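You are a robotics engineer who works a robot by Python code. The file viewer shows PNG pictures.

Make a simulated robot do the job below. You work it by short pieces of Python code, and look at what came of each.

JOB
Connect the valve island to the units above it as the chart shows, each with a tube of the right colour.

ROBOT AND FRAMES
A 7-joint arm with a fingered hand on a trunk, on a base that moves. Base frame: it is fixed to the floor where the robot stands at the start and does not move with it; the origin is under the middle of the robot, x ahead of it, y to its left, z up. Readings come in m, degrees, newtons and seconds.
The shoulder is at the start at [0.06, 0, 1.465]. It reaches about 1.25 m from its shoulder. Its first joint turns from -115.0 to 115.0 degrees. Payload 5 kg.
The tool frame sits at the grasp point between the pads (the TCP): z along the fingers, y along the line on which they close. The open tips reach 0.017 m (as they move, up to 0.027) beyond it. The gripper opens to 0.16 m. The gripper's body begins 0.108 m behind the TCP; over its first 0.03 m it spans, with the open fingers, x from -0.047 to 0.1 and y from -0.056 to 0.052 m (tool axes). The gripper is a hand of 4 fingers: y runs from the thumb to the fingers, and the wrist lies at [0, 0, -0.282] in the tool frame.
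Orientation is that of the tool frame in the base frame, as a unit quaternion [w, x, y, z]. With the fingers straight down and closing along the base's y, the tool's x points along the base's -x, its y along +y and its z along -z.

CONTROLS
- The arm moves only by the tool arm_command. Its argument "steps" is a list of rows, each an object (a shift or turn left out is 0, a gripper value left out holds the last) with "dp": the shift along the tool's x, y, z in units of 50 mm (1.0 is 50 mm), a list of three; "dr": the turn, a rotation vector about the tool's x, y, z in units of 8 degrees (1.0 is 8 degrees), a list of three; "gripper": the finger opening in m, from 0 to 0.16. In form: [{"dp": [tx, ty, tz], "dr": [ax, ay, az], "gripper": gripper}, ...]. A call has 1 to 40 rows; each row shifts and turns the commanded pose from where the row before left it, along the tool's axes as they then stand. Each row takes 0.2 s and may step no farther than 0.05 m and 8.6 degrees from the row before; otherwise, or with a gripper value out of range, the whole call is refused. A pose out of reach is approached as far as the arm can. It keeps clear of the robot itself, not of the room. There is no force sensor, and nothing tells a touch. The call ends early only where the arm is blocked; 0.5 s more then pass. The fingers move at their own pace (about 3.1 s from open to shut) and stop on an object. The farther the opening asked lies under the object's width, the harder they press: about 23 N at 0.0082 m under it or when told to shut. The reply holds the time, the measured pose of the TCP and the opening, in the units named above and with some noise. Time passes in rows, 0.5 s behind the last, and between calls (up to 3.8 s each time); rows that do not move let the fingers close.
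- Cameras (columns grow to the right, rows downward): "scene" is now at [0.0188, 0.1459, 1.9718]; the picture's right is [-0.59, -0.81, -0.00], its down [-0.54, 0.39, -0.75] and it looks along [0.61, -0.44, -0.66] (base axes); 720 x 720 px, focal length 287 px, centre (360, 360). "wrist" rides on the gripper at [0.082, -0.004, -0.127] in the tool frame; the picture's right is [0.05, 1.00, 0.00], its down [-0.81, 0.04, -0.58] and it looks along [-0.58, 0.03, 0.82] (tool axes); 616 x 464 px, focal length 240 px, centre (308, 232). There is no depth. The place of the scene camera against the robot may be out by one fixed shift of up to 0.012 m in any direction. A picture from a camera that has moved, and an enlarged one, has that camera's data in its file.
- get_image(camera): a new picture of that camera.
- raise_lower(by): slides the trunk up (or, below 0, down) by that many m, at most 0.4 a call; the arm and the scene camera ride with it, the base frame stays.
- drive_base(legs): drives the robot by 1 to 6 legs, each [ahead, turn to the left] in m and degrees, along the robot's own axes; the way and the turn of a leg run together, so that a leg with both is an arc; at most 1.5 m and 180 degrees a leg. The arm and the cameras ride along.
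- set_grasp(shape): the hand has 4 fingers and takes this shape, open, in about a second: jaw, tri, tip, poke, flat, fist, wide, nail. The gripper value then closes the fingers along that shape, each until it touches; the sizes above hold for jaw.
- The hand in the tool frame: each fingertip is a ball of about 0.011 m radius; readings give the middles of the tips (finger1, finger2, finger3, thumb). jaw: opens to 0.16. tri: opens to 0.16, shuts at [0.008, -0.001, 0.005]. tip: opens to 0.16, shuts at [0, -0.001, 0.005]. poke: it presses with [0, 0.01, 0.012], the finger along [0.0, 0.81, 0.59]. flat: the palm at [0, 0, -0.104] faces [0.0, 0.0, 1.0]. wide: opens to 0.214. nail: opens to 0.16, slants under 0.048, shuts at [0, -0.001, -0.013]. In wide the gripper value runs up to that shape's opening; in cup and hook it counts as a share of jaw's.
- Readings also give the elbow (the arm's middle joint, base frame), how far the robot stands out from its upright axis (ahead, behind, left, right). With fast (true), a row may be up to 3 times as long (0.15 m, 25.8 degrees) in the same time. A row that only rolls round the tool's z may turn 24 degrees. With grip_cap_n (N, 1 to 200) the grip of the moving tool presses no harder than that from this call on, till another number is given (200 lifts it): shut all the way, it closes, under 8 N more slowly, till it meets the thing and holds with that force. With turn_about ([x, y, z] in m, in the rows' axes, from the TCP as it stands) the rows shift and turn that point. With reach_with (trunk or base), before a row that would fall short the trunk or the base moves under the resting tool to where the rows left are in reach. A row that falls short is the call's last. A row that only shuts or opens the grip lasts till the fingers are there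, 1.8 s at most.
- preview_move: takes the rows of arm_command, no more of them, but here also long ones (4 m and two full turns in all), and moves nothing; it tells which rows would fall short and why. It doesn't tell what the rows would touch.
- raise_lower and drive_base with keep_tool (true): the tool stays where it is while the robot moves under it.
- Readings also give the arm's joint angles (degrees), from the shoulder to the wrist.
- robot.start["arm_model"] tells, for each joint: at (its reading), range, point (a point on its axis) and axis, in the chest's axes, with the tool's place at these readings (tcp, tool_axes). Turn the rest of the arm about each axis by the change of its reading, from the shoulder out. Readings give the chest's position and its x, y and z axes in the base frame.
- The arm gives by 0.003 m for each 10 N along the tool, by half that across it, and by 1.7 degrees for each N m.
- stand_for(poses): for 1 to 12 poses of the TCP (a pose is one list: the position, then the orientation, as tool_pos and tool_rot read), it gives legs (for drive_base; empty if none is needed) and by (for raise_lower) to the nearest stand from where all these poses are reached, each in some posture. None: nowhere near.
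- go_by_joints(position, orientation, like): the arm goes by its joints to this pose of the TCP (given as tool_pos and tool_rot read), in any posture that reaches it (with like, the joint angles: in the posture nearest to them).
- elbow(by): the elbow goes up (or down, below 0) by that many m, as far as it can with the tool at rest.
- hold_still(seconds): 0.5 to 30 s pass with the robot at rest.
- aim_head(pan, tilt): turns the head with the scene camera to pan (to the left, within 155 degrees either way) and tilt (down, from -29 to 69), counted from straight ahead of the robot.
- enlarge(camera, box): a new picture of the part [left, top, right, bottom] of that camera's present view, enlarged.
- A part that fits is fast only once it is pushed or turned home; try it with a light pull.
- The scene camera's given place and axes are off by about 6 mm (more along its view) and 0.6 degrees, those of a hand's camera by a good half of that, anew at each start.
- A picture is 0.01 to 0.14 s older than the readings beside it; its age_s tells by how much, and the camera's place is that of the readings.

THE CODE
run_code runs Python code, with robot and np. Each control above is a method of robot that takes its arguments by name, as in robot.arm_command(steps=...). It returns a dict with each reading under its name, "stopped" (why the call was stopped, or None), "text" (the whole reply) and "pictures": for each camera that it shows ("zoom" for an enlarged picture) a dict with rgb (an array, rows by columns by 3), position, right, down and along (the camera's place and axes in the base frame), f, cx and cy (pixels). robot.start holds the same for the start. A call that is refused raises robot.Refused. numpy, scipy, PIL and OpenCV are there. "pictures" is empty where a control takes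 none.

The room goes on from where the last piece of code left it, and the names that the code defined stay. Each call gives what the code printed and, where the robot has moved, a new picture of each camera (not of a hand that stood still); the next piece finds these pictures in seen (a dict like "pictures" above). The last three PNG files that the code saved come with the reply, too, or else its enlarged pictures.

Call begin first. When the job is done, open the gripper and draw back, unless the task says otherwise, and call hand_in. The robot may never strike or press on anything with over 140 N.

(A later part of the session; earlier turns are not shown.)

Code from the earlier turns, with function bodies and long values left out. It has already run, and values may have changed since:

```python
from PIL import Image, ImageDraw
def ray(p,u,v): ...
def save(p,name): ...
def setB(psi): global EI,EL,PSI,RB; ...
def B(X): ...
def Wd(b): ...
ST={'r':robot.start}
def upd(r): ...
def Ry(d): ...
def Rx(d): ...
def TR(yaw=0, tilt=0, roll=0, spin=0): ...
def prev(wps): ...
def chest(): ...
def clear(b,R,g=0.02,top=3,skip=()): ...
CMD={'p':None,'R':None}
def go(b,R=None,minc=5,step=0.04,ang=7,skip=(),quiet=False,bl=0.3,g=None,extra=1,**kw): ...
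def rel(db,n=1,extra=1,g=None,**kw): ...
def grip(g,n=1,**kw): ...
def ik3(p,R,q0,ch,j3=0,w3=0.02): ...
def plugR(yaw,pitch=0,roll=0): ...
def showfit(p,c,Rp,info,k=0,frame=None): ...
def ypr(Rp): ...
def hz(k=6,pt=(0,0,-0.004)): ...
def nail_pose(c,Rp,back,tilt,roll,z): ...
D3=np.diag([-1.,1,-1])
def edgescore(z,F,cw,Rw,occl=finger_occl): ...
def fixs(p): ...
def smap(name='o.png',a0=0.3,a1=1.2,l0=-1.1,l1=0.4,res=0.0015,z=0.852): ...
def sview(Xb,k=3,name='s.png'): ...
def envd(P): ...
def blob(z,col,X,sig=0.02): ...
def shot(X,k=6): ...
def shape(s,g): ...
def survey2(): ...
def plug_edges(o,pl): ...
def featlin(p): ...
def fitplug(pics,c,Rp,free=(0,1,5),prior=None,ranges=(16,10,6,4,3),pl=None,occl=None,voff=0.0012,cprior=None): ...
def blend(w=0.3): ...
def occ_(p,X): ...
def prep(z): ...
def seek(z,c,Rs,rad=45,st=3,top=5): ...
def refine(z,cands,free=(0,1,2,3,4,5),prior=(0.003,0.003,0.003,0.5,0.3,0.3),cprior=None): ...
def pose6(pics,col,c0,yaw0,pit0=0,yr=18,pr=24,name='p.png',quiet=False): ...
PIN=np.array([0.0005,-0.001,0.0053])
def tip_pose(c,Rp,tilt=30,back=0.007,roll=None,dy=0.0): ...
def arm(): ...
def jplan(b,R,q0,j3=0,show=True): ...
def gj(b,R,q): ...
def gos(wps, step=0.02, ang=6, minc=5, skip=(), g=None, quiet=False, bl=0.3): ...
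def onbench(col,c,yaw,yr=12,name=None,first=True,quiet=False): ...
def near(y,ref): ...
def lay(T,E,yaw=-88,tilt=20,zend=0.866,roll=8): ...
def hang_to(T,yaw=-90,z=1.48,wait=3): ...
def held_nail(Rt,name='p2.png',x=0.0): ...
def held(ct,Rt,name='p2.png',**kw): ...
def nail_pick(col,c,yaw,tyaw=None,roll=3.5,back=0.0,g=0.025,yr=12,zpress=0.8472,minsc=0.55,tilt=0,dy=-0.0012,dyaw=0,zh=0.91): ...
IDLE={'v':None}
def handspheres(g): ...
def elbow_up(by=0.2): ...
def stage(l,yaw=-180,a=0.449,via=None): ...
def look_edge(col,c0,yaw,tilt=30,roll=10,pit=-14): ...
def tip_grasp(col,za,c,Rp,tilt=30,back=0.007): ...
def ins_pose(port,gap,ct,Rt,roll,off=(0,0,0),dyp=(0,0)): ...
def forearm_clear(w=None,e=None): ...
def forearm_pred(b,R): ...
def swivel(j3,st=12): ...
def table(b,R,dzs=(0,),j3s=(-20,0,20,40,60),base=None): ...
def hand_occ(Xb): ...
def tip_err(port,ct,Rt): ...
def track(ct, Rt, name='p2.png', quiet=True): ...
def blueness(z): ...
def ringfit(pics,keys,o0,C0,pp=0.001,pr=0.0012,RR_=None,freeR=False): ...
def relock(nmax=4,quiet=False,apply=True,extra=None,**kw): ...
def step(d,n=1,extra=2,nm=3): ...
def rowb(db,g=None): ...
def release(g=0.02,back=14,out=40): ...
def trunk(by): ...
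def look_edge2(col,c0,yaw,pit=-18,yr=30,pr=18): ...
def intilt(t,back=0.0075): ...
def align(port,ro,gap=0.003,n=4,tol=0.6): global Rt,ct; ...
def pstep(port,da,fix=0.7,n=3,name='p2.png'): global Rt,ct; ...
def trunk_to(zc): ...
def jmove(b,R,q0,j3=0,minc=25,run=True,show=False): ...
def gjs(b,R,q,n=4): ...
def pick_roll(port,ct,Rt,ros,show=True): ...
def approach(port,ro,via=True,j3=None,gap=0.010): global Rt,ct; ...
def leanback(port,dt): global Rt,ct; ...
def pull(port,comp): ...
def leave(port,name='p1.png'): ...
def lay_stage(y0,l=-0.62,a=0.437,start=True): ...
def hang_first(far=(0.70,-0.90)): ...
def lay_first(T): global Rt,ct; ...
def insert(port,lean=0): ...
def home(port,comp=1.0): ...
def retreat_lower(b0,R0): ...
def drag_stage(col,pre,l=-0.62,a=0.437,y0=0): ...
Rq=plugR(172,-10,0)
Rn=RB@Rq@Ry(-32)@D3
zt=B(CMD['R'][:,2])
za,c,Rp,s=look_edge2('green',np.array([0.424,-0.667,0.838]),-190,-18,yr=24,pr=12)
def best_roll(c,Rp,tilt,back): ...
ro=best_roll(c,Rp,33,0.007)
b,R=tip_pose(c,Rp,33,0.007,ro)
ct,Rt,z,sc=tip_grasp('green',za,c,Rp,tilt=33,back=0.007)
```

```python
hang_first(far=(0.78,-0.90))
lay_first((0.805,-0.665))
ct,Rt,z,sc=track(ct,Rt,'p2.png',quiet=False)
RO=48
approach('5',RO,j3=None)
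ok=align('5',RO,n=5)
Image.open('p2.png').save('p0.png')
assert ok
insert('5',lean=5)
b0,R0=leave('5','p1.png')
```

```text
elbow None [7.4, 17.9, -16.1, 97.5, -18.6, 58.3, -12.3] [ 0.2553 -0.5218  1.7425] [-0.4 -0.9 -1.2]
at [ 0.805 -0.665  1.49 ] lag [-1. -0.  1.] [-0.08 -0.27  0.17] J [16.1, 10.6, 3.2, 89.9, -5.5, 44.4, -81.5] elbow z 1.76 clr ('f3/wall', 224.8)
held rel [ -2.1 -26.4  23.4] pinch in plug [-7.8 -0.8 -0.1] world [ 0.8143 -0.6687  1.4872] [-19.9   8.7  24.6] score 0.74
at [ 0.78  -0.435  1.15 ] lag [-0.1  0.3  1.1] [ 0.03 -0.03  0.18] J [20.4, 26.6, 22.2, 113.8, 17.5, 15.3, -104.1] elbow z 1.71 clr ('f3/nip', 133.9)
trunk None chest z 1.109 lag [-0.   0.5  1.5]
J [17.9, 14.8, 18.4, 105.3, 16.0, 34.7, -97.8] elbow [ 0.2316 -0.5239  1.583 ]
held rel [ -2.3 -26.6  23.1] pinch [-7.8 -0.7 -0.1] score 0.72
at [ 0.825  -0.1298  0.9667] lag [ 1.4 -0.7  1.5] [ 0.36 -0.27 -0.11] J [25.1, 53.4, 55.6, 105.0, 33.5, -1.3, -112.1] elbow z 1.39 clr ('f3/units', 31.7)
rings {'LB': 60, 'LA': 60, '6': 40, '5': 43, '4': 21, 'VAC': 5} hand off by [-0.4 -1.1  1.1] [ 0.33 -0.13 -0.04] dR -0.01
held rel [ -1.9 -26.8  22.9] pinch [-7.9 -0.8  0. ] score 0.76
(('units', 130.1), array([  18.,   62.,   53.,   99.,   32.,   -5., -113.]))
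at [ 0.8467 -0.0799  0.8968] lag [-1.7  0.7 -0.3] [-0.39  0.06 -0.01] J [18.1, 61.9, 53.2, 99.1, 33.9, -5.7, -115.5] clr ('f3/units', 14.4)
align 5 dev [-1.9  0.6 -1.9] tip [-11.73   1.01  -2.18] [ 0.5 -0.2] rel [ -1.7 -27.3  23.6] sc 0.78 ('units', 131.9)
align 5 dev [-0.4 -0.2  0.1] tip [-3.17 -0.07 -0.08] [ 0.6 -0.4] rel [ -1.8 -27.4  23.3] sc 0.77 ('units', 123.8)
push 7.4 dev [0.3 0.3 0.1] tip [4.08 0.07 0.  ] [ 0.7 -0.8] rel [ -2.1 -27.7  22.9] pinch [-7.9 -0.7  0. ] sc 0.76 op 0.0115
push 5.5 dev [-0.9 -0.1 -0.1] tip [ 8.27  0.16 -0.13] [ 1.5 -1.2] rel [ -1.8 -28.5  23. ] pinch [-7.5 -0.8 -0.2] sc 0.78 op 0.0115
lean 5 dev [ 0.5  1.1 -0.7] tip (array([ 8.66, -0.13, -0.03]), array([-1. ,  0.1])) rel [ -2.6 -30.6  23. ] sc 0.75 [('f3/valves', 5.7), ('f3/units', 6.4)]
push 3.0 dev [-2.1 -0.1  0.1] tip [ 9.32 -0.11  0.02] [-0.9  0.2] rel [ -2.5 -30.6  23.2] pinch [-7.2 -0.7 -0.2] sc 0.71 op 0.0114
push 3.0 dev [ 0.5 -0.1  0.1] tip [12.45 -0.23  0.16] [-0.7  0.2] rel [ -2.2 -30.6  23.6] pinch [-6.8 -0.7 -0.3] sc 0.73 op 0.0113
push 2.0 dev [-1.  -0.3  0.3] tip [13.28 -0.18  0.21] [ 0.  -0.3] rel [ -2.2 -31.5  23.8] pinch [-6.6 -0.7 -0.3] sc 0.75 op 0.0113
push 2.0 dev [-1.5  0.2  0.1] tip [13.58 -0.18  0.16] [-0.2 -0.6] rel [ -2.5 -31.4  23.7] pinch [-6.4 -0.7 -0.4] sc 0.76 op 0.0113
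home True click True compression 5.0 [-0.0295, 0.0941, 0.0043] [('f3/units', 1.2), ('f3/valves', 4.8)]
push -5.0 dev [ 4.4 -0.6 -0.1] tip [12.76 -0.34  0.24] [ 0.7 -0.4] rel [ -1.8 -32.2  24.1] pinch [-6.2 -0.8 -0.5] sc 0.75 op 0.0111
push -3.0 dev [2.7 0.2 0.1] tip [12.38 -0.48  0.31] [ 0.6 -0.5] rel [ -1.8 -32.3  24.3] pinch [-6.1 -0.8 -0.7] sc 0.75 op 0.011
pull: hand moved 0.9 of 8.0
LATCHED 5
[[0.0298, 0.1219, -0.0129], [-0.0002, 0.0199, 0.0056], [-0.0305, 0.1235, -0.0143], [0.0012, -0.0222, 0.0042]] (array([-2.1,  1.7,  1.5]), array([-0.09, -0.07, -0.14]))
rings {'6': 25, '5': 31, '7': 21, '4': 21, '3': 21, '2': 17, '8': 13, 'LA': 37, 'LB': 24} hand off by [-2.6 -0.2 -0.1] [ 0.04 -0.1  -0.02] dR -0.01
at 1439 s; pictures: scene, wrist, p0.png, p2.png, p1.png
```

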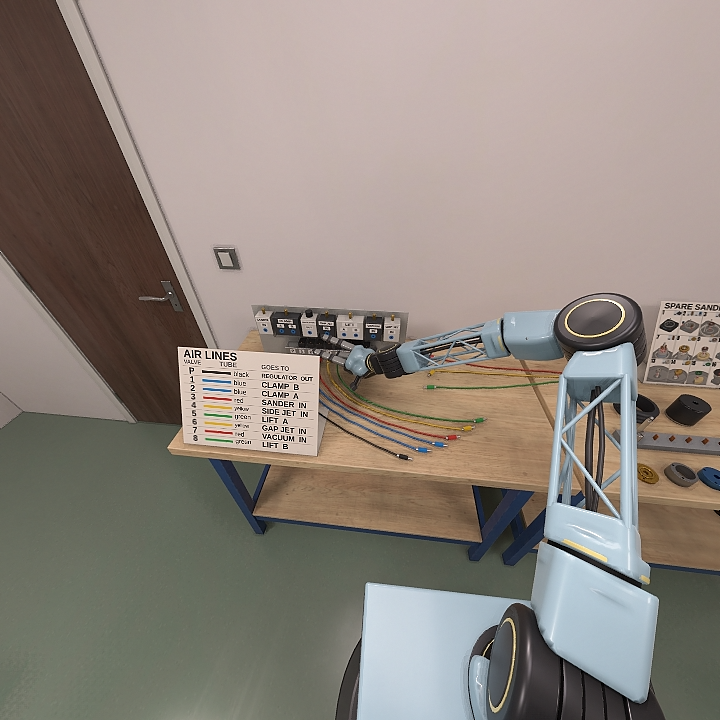

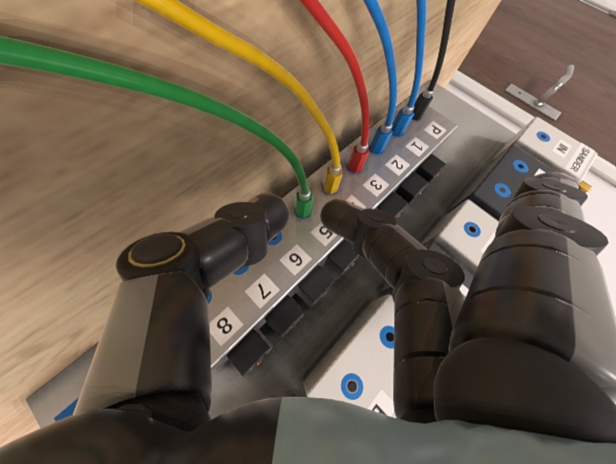

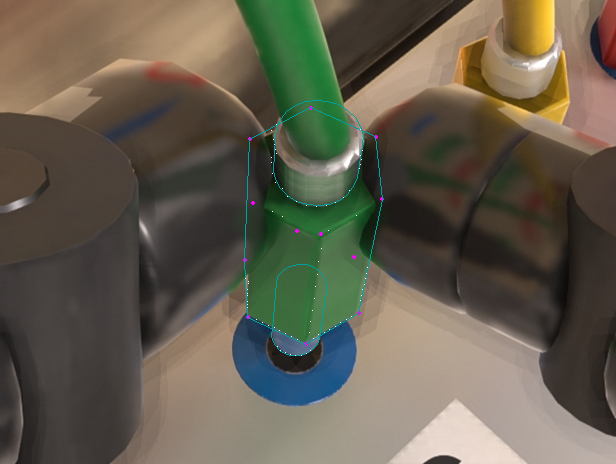

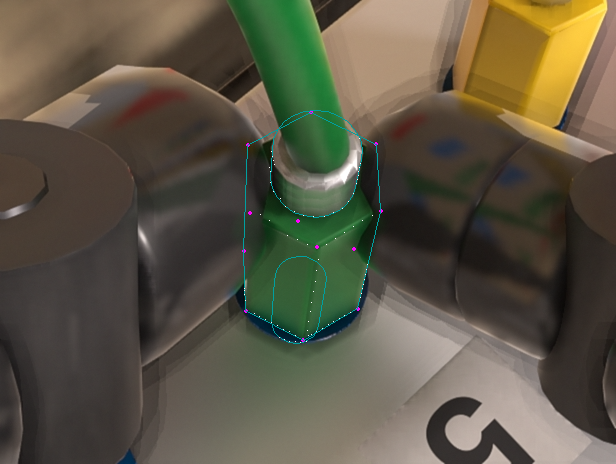

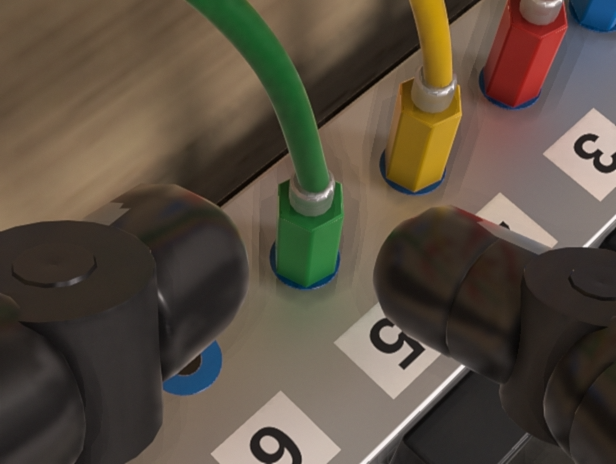

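```python
retreat_lower(b0,R0)
gos([([0.78,-0.50,1.04],TR(-70,0,0)),([0.80,-0.52,1.02],TR(-140,0,0)),([0.84,-0.50,0.98],TR(-212,0,3.5))],step=0.03,ang=7.5)
print(clear([0.898,-0.443,0.86],TR(-212,0,3.5),0.025,4,skip=('bench',)))
ct,Rt,z,sc=nail_pick('yellow',[0.898,-0.443],148,tyaw=-212,yr=15)
arm()
```

```text
at [ 0.76 -0.36  1.06] lag [2.9 0.1 3.6] [ 0.04 -0.13 -0.03] J [-11.0, 26.1, -3.3, 94.3, 4.4, 54.1, -83.0] elbow z 1.54 clr ('f3/units', 34.3)
trunk None chest z 1.282 lag [ 1.2 -1.  -0.3]
J [-10.2, 37.2, -2.2, 100.4, 5.6, 37.2, -84.5] elbow [ 0.3974 -0.4243  1.653 ]
at [ 0.84 -0.5   0.98] lag [1.  0.7 1.2] [-0.32  0.34 -0.25] J [-28.3, 64.3, -50.3, 81.6, 48.9, 59.8, 91.8] elbow z 1.47 clr ('f3/units', 31.8)
[('wrist/panel', 35.0), ('th/panel', 38.1), ('palm/panel', 48.9), ('th/foot', 58.5)]
plug [ 0.8983 -0.4423  0.855 ] 145.1 score 0.78
plug [ 0.8979 -0.4428  0.855 ] 145.2 score 0.75
down lag [ 0.6 -0.1  3.2] opening 0.0083 0.0037
held rel [-0.2 -0.5 -3.8] pinch in plug [-0.4  1.9 -8.8] world [ 0.8981 -0.4417  0.8827] [145.1  -0.5  -0.3] score 0.65
J [-26.4, 75.9, -47.8, 67.1, 52.7, 60.1, 101.9] elbow [ 0.515  -0.2902  1.3724]
at 1465 s; pictures: scene, wrist, p0.png, p1.png, p2.png
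```

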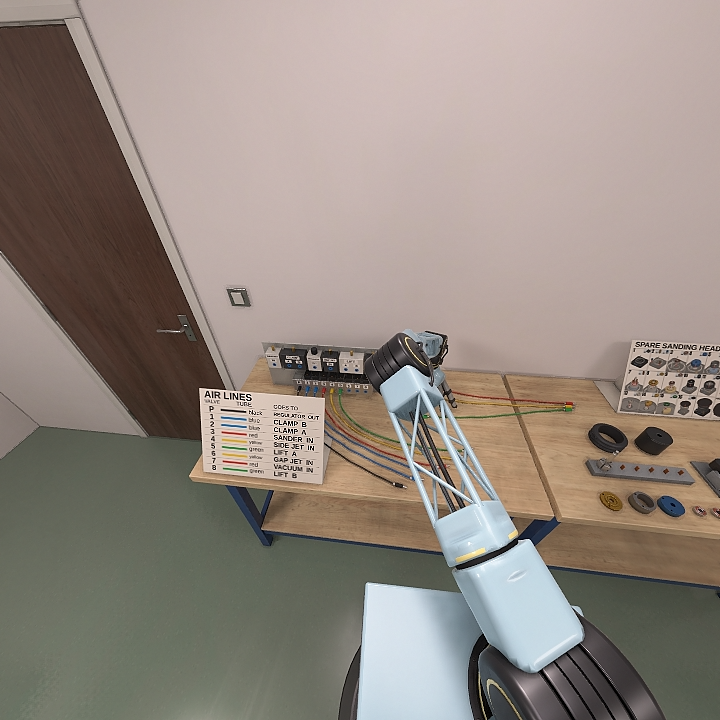

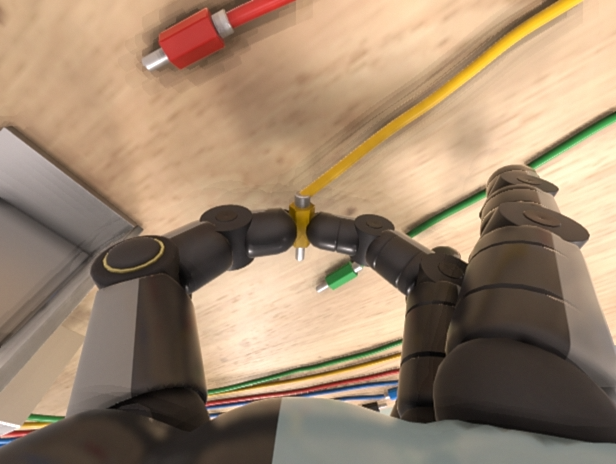

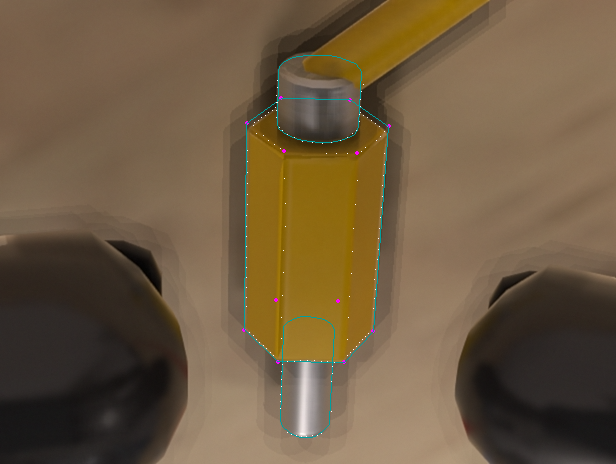

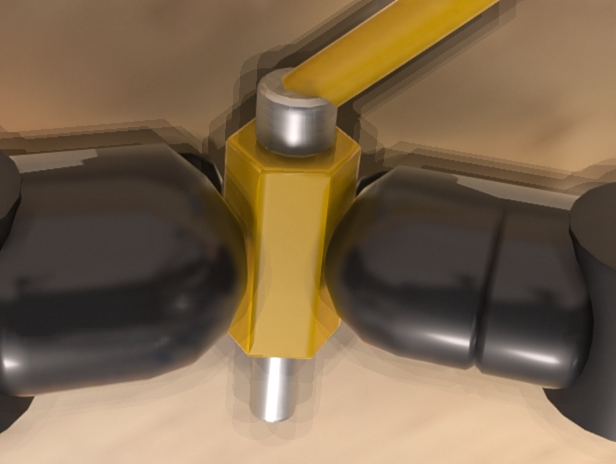

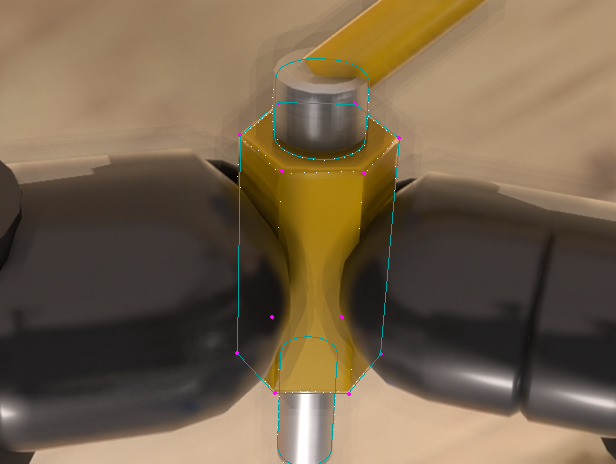

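```python
gos([([0.885,-0.48,0.96],TR(-225,0,2)),([0.87,-0.54,1.03],TR(-235,0,0))],step=0.015,ang=5,quiet=True)
elbow_up(0.2)
za,c,Rp,s=drag_stage('yellow',[([0.80,-0.73,1.15],TR(-215,0,0))],l=-0.72,a=0.433,y0=-180)
assert s>0.7
ct,Rt,z,sc=tip_grasp('yellow',za,c,Rp,tilt=33,back=0.007)
rel([0.02,-0.01,0.10],n=5);arm()
```

```text
elbow None [-5.6, 52.1, -17.4, 77.2, 17.2, 53.3, 130.2] [ 0.4854 -0.4543  1.5564] [ 1.8 -0.2  2.1]
at [ 0.433 -0.72   0.858] lag [ 0.3 -0.   2.5] [ 0.15 -0.16  0.18] J [19.7, 45.9, -9.8, 136.7, 0.3, -5.6, 64.4] elbow z 1.60 clr ('f1/bench', 13.6)
  view [ 0.4619 -0.7176  0.8403] [176.  -30.5  23.8] score 0.54
pose [ 0.4619 -0.7176  0.8403] [176.  -30.5  23.8]
Traceback (most recent call last):
  File "code165", line 4, in <module>
    assert s>0.7
           ^^^^^
AssertionError
at 1491 s; pictures: scene, wrist, p1.png, p0.png
```

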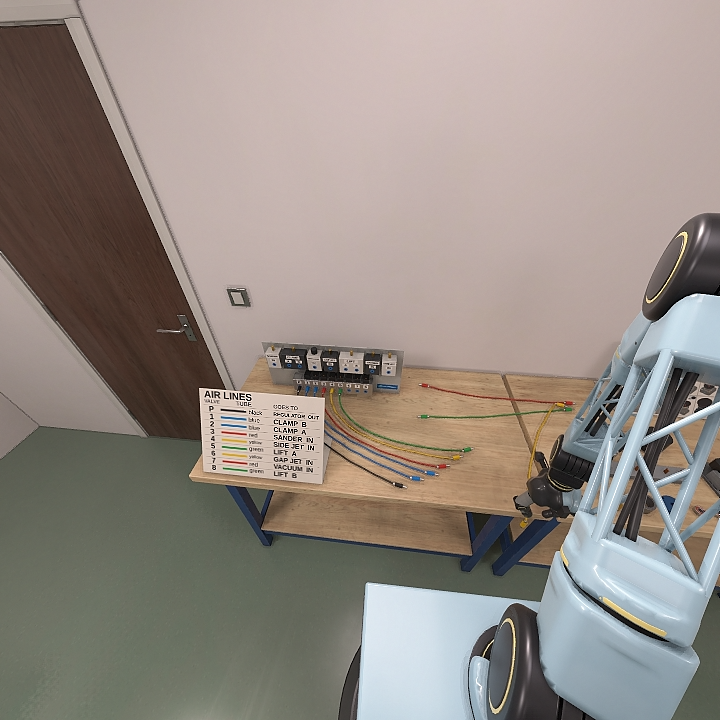

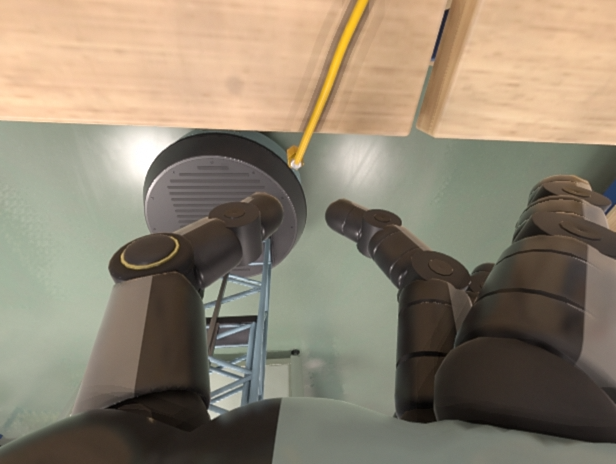

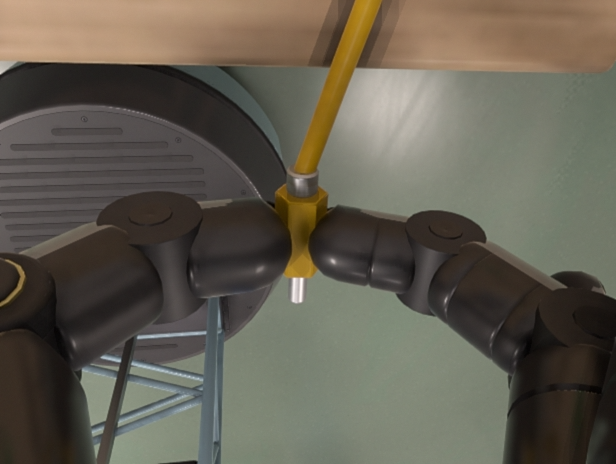

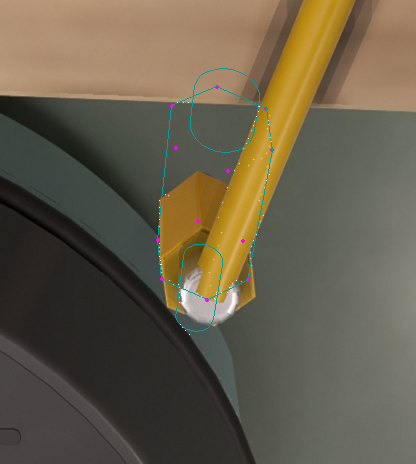

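```python
gos([([0.50,-0.74,1.02],TR(-170,0,0)),([0.70,-0.86,1.05],TR(-140,0,0)),([0.86,-0.98,1.0],TR(-60,0,0))],step=0.03,ang=7)
z=shot([0.92,-1.03,0.855],2.5);save(z,'p1.png')
z=sview([0.80,-0.98,0.85],5,'s0.png')
```

```text
at [ 0.86 -0.98  1.  ] lag [-0.7 -1.7  0.3] [ 0.13  0.32 -0.15] J [41.0, 73.0, 26.0, 39.0, -26.1, 72.2, -53.1] elbow z 1.39 clr ('th/ring', 69.2)
at 1496 s; pictures: scene, wrist, p1.png, s0.png
```

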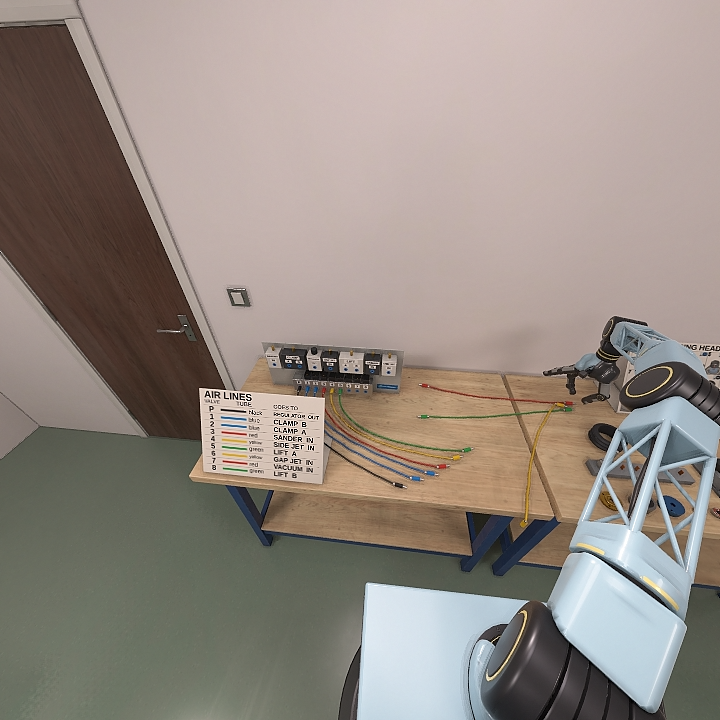

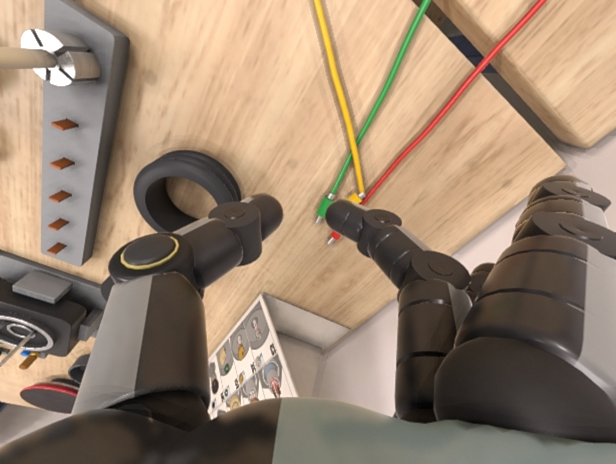

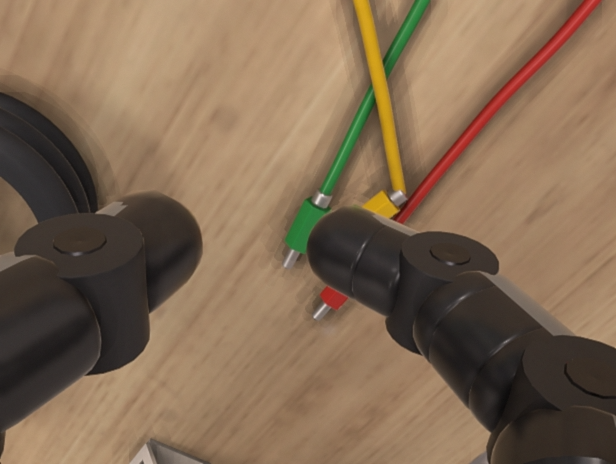

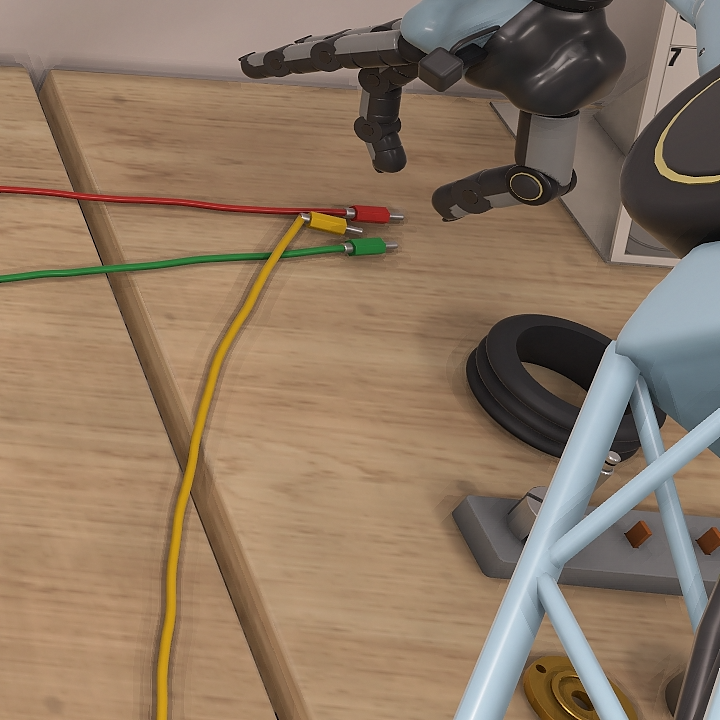

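```python
cd=np.array([0.451,-0.717,0.83])
gos([([0.70,-0.85,1.05],TR(-60,0,0)),([0.44,-0.72,0.96],TR(-60,15,0)),([0.44,-0.72,0.91],TR(-60,15,0))],step=0.03,ang=7)
upd(robot.hold_still(seconds=0.5))
def dangle_fit(col,c0,name='p0.png',first=True,Rs=None):
    if first:
        z=shot(c0,3);u=blob(z,col,c0,0.02);o,d=ray(z,*u);c0=B(o+d*((Wd(c0)-o)@d))
    z=shot(c0)
    if Rs is None: Rs=[Ry(dp)@Rx(dr)@plugR(-180,-90,r) for dp in (-5,0,5) for dr in (-5,0,5) for r in (0,15,30,45)]
    s,c,Rp,info=refine(z,seek(z,c0,Rs,rad=45,top=5),prior=(0.004,0.004,0.004,0.5,0.1,0.1))
    showfit(z,c,Rp,info).save(name);print('dangling',c,'axis',np.round(Rp[:,0],2),'score %.2f'%s)
    return z,c,Rp,s
z1,c1,Rp1,s=dangle_fit('yellow',cd,'p0.png')
for yw,tl,ro in ((-185,-20,3),(-190,-20,3),(-190,-30,0),(-185,-30,3)):
    R=TR(yw,tl,ro);b=c1+[0,0,0.007]-RB.T@R@PIN
    IDLE['v']=[np.array([0.125,-0.0145]),np.array([0.094,0.0045])];print(yw,tl,ro,clear(b,R,0.026,3));IDLE['v']=None
```

```text
at [ 0.44 -0.72  0.91] lag [ 0.5  0.  -0. ] [ 0.02 -0.01  0.14] J [-1.0, 43.9, -30.7, 143.0, -38.2, -18.1, -11.0] elbow z 1.61 clr ('f2/bench', 46.9)
dangling [ 0.4508 -0.7159  0.8319] axis [ 0. -0. -1.] score 0.86
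-185 -20 3 [('f1/bench', -1.7), ('th/bench', 12.1), ('f2/bench', 16.7)]
-190 -20 3 [('f1/bench', 5.3), ('th/bench', 10.0), ('f2/bench', 18.8)]
-190 -30 0 [('f1/bench', 7.3), ('th/bench', 10.1), ('f2/bench', 18.7)]
-185 -30 3 [('f1/bench', 3.3), ('th/bench', 12.2), ('f2/bench', 16.5)]
at 1502 s; pictures: scene, wrist, p0.png
```

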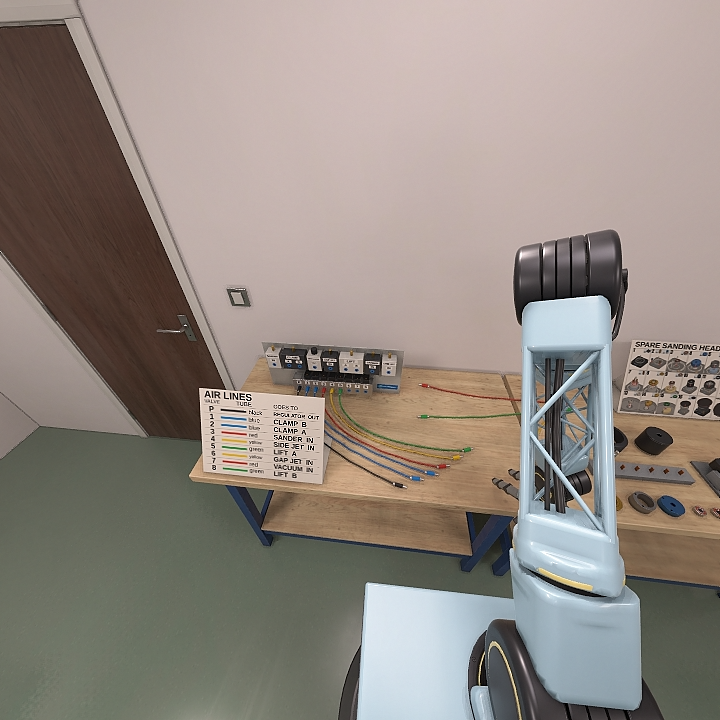

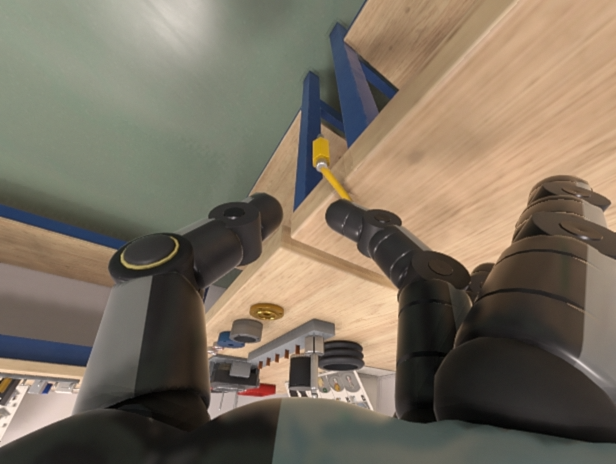

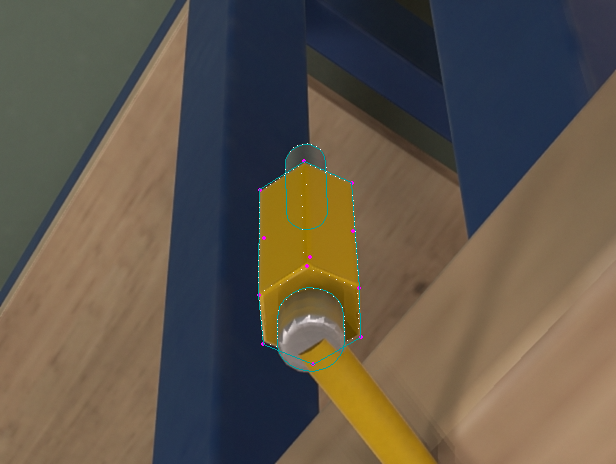

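```python
go([0.44,-0.72,0.95],TR(-70,5,0),quiet=True)
trunk_to(1.48)
for yw,tl in ((-190,-57),(-195,-57),(-190,-45)):
    R=TR(yw,tl,0);b=c1+[0,0,0.007]-RB.T@R@PIN;zt=B(R[:,2])
    IDLE['v']=[np.array([0.125,-0.0145]),np.array([0.094,0.0045])];print(yw,tl,clear(b,R,0.026,3));IDLE['v']=None
    print(prev([(Wd([0.44,-0.72,0.94]),TR(-130,0,0)),(Wd([0.44,-0.72,0.92]),TR(yw,0,0)),(Wd(b-0.04*zt),R),(Wd(b),R)])[:300])
    q,e=ik3(Wd(b),R,np.array([45,100,0,122,-35,-100,65.]),chest(),0);print(np.round(q),e)
print(ST['r']['text'][:1500])
```

```text
trunk None chest z 1.480 lag [ 0.9 -1.7 -0.1]
J [14.3, 62.1, -16.5, 129.6, -38.4, -17.7, -3.4] elbow [ 0.5127 -0.6054  1.6777]
-190 -57 [('th/bench', 10.4), ('f2/bench', 18.3), ('f1/bench', 20.3)]
every row is in reach
fingertips at the last pose, as now bent (base frame): [[0.179, -0.924, 0.876], [0.225, -0.833, 0.839], [0.152, -0.908, 0.825], [0.245, -0.788, 0.84]]
[ 53.  96.  -0. 122. -34. -88.  65.] 4.742687916391246e-06
-195 -57 [('th/bench', 8.3), ('f2/bench', 20.4), ('f1/bench', 27.7)]
every row is in reach
fingertips at the last pose, as now bent (base frame): [[0.169, -0.918, 0.876], [0.223, -0.831, 0.839], [0.144, -0.901, 0.825], [0.247, -0.789, 0.84]]
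[ 49.  97.   0. 123. -27. -93.  69.] 2.956438925628739e-06
-190 -45 [('th/bench', 10.3), ('f1/bench', 14.2), ('f2/bench', 18.4)]
every row is in reach
fingertips at the last pose, as now bent (base frame): [[0.186, -0.927, 0.875], [0.225, -0.832, 0.839], [0.15, -0.907, 0.832], [0.245, -0.788, 0.84]]
[ 48.  90.  -0. 126. -26. -76.  69.] 7.858707154272873e-06
clock: 1506.6
tool_pos: [0.2256, -0.8151, 0.95]
tool_rot: [0.031, 0.681, 0.731, -0.028]
opening: 0.0268
shape: tip
fingertips: [[0.03, 0.1245, -0.0144], [-0.0004, 0.0232, 0.006], [-0.0303, 0.1231, -0.0137], [0.0003, -0.0259, 0.0038]]
joint angles: [14.3, 62.1, -16.5, 129.6, -38.4, -17.7, -3.4]
elbow: [0.3265, -0.723, 1.6777]
trunk travel left (down, up): [-0.836, 0.154]
robot x, y, heading: [-0.1284, -0.4703, -15.0]
stands out: [0.59, 0.31, 0.35, 0.35]
chest position: [-0.1267, -0.4741, 1.4799]
chest axes: [[0.9663, -0.2575, -0.0002], [0.2575, 0.9663, 0.0001], [0.0002, -0.0001, 1.0]]
head pan, tilt: [5.1, 39.9]
at 1507 s; pictures: scene, wrist
```

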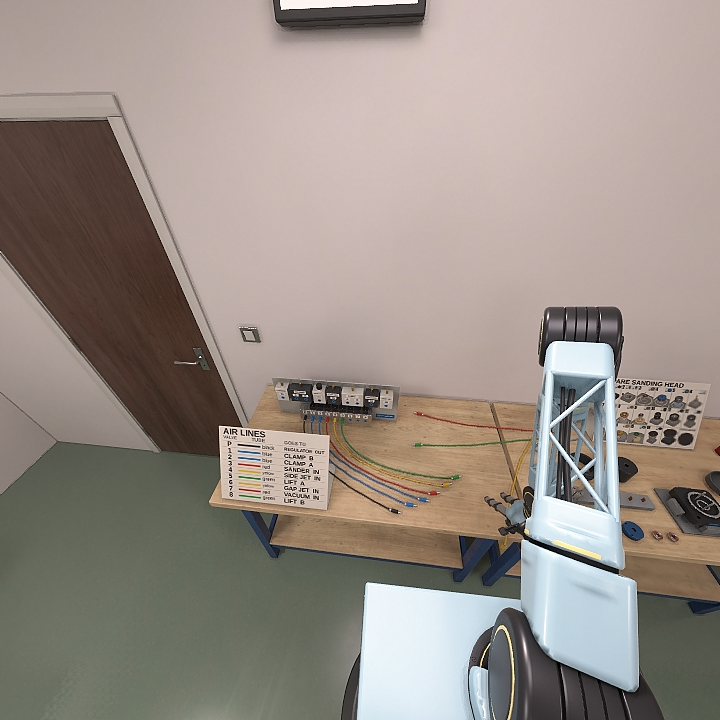

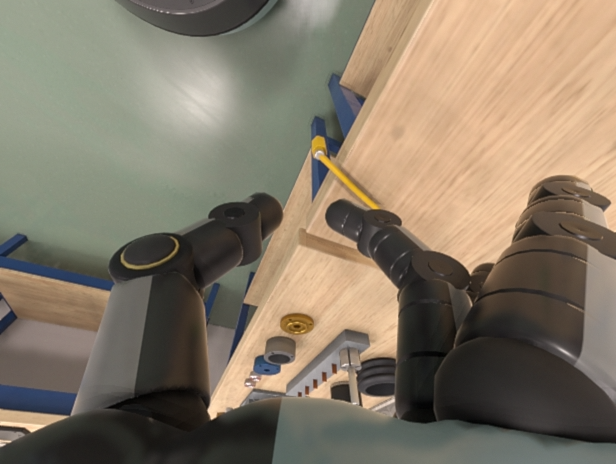

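```python
R=TR(-186,-57,0);zt=B(R[:,2]);b=c1+[0,0,0.007]-RB.T@R@PIN
gos([([0.44,-0.72,0.94],TR(-130,0,0)),([0.44,-0.72,0.92],TR(-186,0,0)),(b-0.05*zt+[0,0,0.01],R),(b-0.028*zt,R)],step=0.015,ang=6)
upd(robot.hold_still(seconds=0.5))
z2,c2,Rp2,s=dangle_fit('yellow',c1,'p0.png',first=False,Rs=[Rp1@Rx(r) for r in (-20,0,20)])
def fuse(views):
    A=np.zeros((3,3));bb=np.zeros(3)
    for i,(z,c) in enumerate(views):
        d=c-B(z['position']);d/=np.linalg.norm(d);sl=0.0002 if i==len(views)-1 else 0.0012
        Wm=(np.eye(3)-np.outer(d,d))/sl**2+np.outer(d,d)/0.0018**2;A+=Wm;bb+=Wm@c
    return np.linalg.solve(A,bb)
c=fuse([(z1,c1),(z2,c2)]);print(c)
b=c+[0,0,0.007]-RB.T@R@PIN
go(b,R,bl=0,minc=3,step=0.01)
z3,c3,Rp3,s=dangle_fit('yellow',c,'p1.png',first=False,Rs=[Rp2])
ct=CMD['R'].T@(Wd(c3)-CMD['p']);Rt=CMD['R'].T@RB@Rp3;print('pinch-centre (tool)',np.round((PIN-ct)*1000,1),np.round(Rt.T@(PIN-ct)*1000,1),ypr(D3@Rt))
```

```text
at [ 0.4226 -0.714   0.8566] lag [-2.5  0.6 -0.7] [ 0.02  0.06 -0.07] J [74.4, 96.1, 7.2, 124.4, -47.1, -73.6, 48.2] elbow z 1.38 clr ('th/bench', 35.8)
dangling [ 0.4521 -0.7164  0.834 ] axis [-0.  0. -1.] score 0.86
[ 0.4524 -0.7164  0.8335]
at [ 0.4476 -0.7169  0.843 ] lag [ 0.   1.2 -0.7] [ 0.    0.21 -0.06] J [72.8, 96.8, 9.3, 121.7, -45.0, -71.7, 48.9] clr ('th/bench', 10.4)
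dangling [ 0.4516 -0.7169  0.8327] axis [ 0. -0. -1.] score 0.84
pinch-centre (tool) [ 6.9 -0.5 -3.6] [-7.8 -0.7 -0.6] [  0.  -33.1  14.8]
at 1515 s; pictures: scene, wrist, p0.png, p1.png
```

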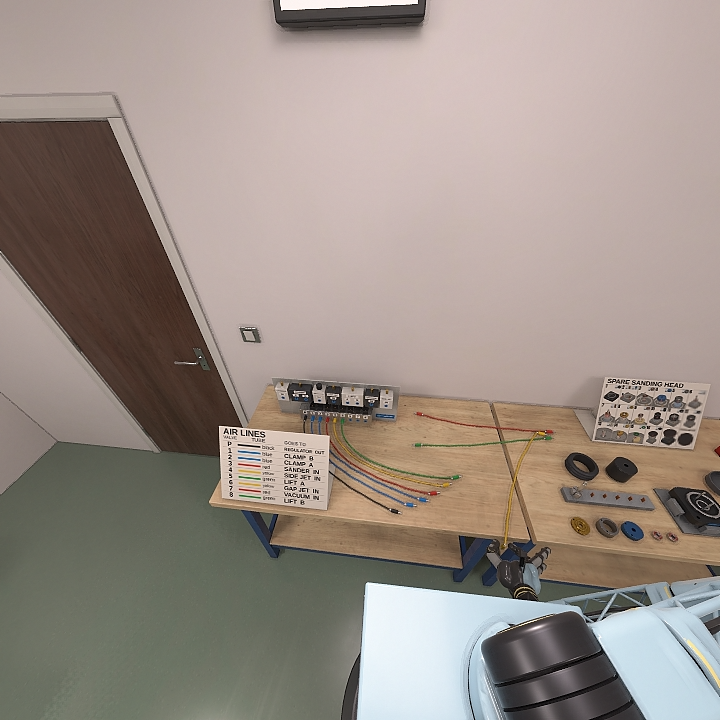

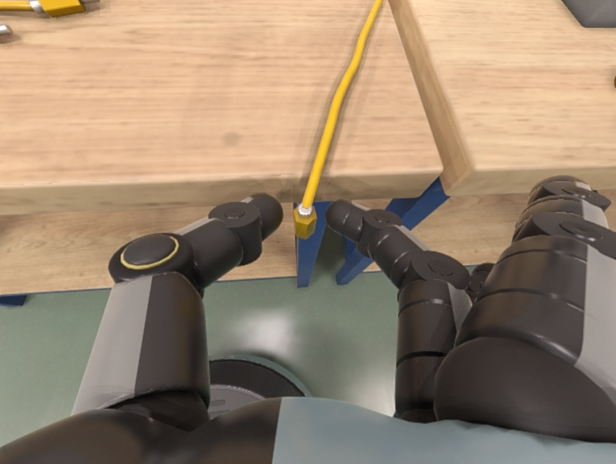

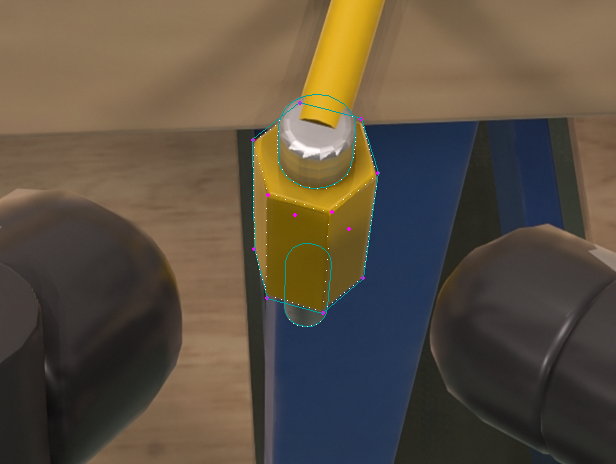

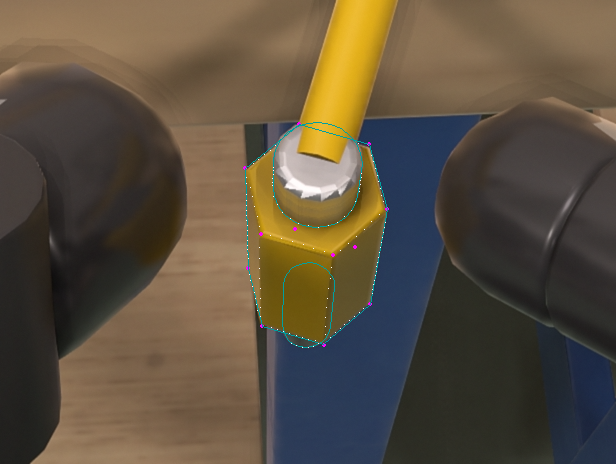

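```python
r=grip(0.0,1,grip_cap_n=10);o1=r['opening']
r=rel([-0.003,0,0.06],n=4,grip_cap_n=200,extra=3);print('opening',o1,r['opening'])
y,p,r_=ypr(D3@Rt)
ct,Rt,z,sc=held(ct,D3@plugR(y,p,30),'p2.png',pr=6,yr=4,rr=(-10,0,10,30),rad=30)
```

```text
opening 0.0106 0.0105
held rel [ -0.5 -32.9  82.4] pinch in plug [-7.4 -2.   0.3] world [ 0.4474 -0.7167  0.8932] [ 96.7 -89.6   5.3] score 0.78
at 1519 s; pictures: scene, wrist, p2.png
```

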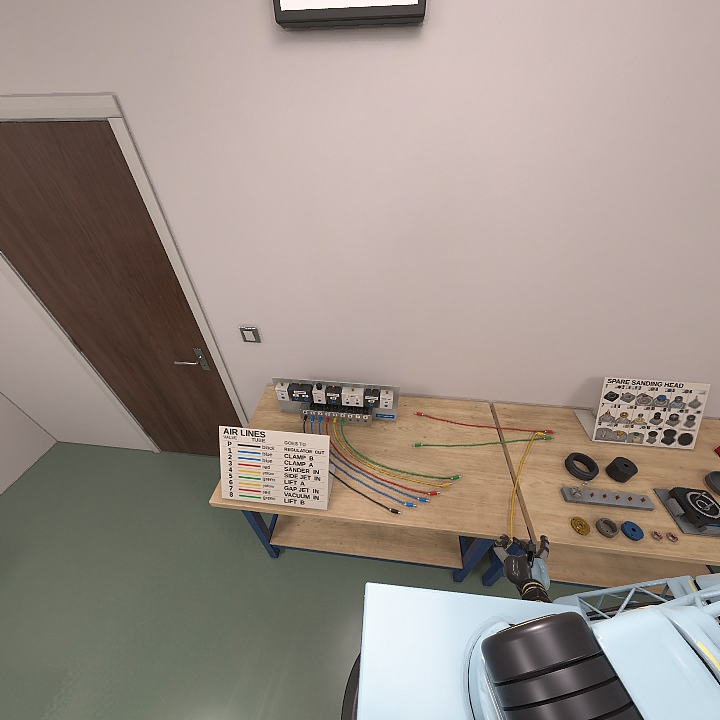

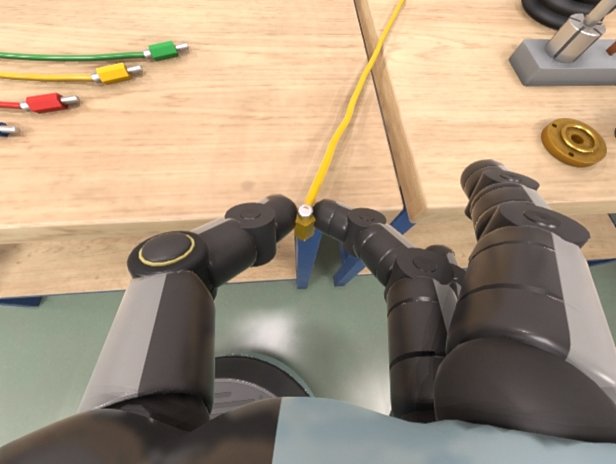

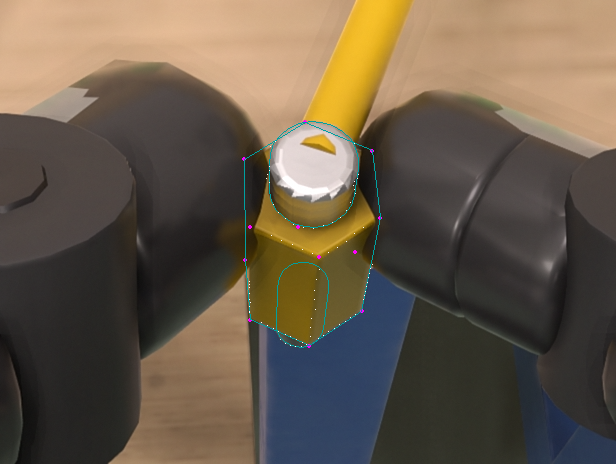

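```python
def normroll(Rt):
    y,p,r=ypr(D3@Rt);return Rt@Rx(-60*np.floor(r/60))
Rt=normroll(Rt);print(ypr(D3@Rt))
gos([([0.47,-0.725,0.97],TR(-186,-35,0)),([0.52,-0.75,1.08],TR(-186,0,0))],step=0.015,ang=5)
b,R=[0.64,-0.82,1.30],TR(-130,20,0)
q=jmove(b,R,[25,35,0,110,-40,45,40],0,run=False,show=True)
gjs(b,R,q,4)
trunk_to(1.28)
gos([([0.74,-0.88,1.42],TR(-90,28,0)),([0.80,-0.94,1.50],TR(-70,35,0))],step=0.012,ang=4)
```

```text
[ -0.5 -32.9  22.4]
at [ 0.52 -0.75  1.08] lag [ 0.7 -0.6  2.8] [ 0.23  0.02 -0.06] J [28.6, 44.9, -3.1, 122.7, 10.7, 12.7, 55.9] elbow z 1.80 clr ('th/bench', 51.7)
[ 0.52 -0.75  1.08] z [ 0.  0. -1.] fwd [-0.99  0.11 -0.  ] ('f1/bar', 181.9) ('bar', 451.8)
[ 0.55 -0.75  1.11] z [-0.03  0.01 -1.  ] fwd [-1.   -0.08  0.02] ('f1/bar', 189.4) ('bar', 466.2)
[ 0.57 -0.76  1.14] z [-0.06 -0.   -1.  ] fwd [-0.96 -0.26  0.06] ('f3/bar', 212.6) ('wall', 482.1)
[ 0.59 -0.77  1.17] z [-0.1  -0.04 -0.99] fwd [-0.9  -0.42  0.11] ('f3/bar', 233.8) ('wall', 452.3)
[ 0.61 -0.78  1.21] z [-0.15 -0.1  -0.98] fwd [-0.82 -0.55  0.17] ('f3/bar', 266.2) ('wall', 424.6)
[ 0.63 -0.8   1.25] z [-0.18 -0.17 -0.97] fwd [-0.71 -0.65  0.25] ('f3/bar', 306.0) ('wall', 399.3)
[ 0.64 -0.82  1.3 ] z [-0.22 -0.26 -0.94] fwd [-0.6  -0.72  0.34] ('wrist/wall', 341.2) ('wall', 376.8)
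jmove to [ 23.  36.   0.  99. -24.  54.  33.] worst ('f1/bar', 181.9)
(array([ 0.6, -0.6,  0. ]), array([-0.1 , -0.06,  0.12]))
J [21.5, 36.0, -2.3, 99.0, -22.3, 53.3, 32.2] elbow [ 0.3744 -0.6068  1.8621]
trunk None chest z 1.280 lag [-0.4 -1.2 -1.3]
J [23.2, 24.6, 0.0, 90.0, -20.1, 72.8, 25.1] elbow [ 0.2993 -0.5829  1.7154]
at [ 0.8  -0.94  1.5 ] lag [ 1.8  0.1 -0.3] [-0.18 -0.02  0.11] J [29.2, 28.9, 7.4, 62.7, -31.7, 66.3, -35.3] elbow z 1.70 clr ('f3/wall', 206.1)
at 1536 s; pictures: scene, wrist
```

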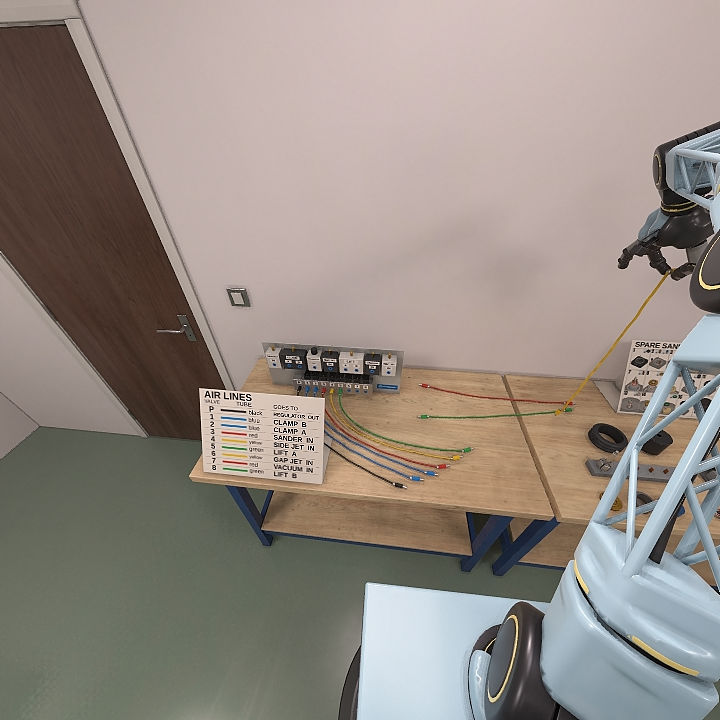

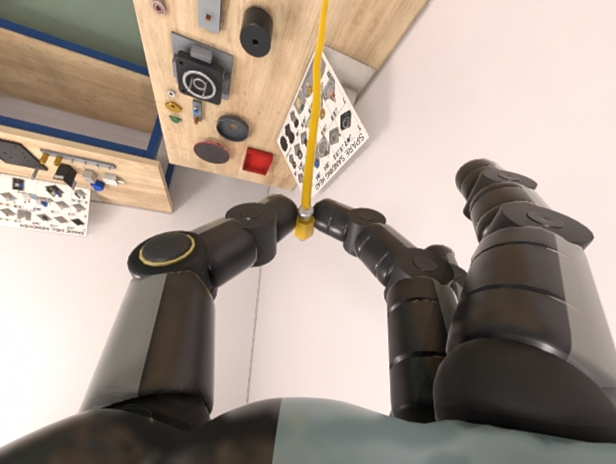

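```python
gos([([0.80,-0.92,1.54],TR(-65,35,0)),([0.74,-0.70,1.54],TR(-18,33,0))],step=0.012,ang=4)
upd(robot.hold_still(seconds=4))
ct,Rt,z,sc=held(ct,Rt,'p2.png',pr=6,yr=4,rr=(-10,0,10),rad=30);Rt=normroll(Rt);t=-ypr(D3@Rt)[1]
gos([([0.74,-0.70,1.49],TR(-15,33,0)),([0.738,-0.66,1.43],TR(-10,30,3)),([0.735,-0.56,1.31],TR(-5,t,10)),([0.735,-0.42,1.15],TR(0,t,15))],step=0.015,ang=4)
trunk_to(1.11)
ct,Rt,z,sc=track(ct,Rt,'p2.png',quiet=False)
print(pick_roll('6',ct,Rt,range(44,52,2)))
```

```text
at [ 0.74 -0.7   1.54] lag [-0.1  0.3 -1.7] [-0.09 -0.18 -0.16] J [38.2, 5.4, 21.8, 90.4, -4.1, 51.5, -86.3] elbow z 1.78 clr ('f3/wall', 204.5)
held rel [ -1.5 -32.8  22.3] pinch in plug [-8.  -1.3 -1.1] world [ 0.7498 -0.7035  1.5364] [-19.3   0.2  23.1] score 0.75
at [ 0.735 -0.42   1.15 ] lag [-0.2 -1.6 -0.6] [ 0.03 -0.17 -0.09] J [28.6, 23.9, 33.0, 124.7, 12.6, 1.2, -98.8] elbow z 1.72 clr ('f3/nip', 164.1)
trunk None chest z 1.110 lag [-0.2 -1.3  0.1]
J [33.3, 9.0, 36.0, 116.5, 16.3, 23.1, -96.9] elbow [ 0.1765 -0.5248  1.5997]
held rel [ -1.7 -33.2  22.4] pinch [-8.1 -1.3 -1.1] score 0.74
44 [('f3/valves', 0.3), ('f3/units', 4.9)] [('th/bench', 17.0)]
46 [('f3/valves', 2.3), ('f3/units', 3.9)] [('th/bench', 15.0)]
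48 [('f3/units', 3.1), ('f3/valves', 4.2)] [('th/bench', 12.4)]
50 [('f3/units', 2.4), ('f3/valves', 6.0)] [('th/bench', 9.8)]
(48, 3.1)
at 1561 s; pictures: scene, wrist, p2.png
```

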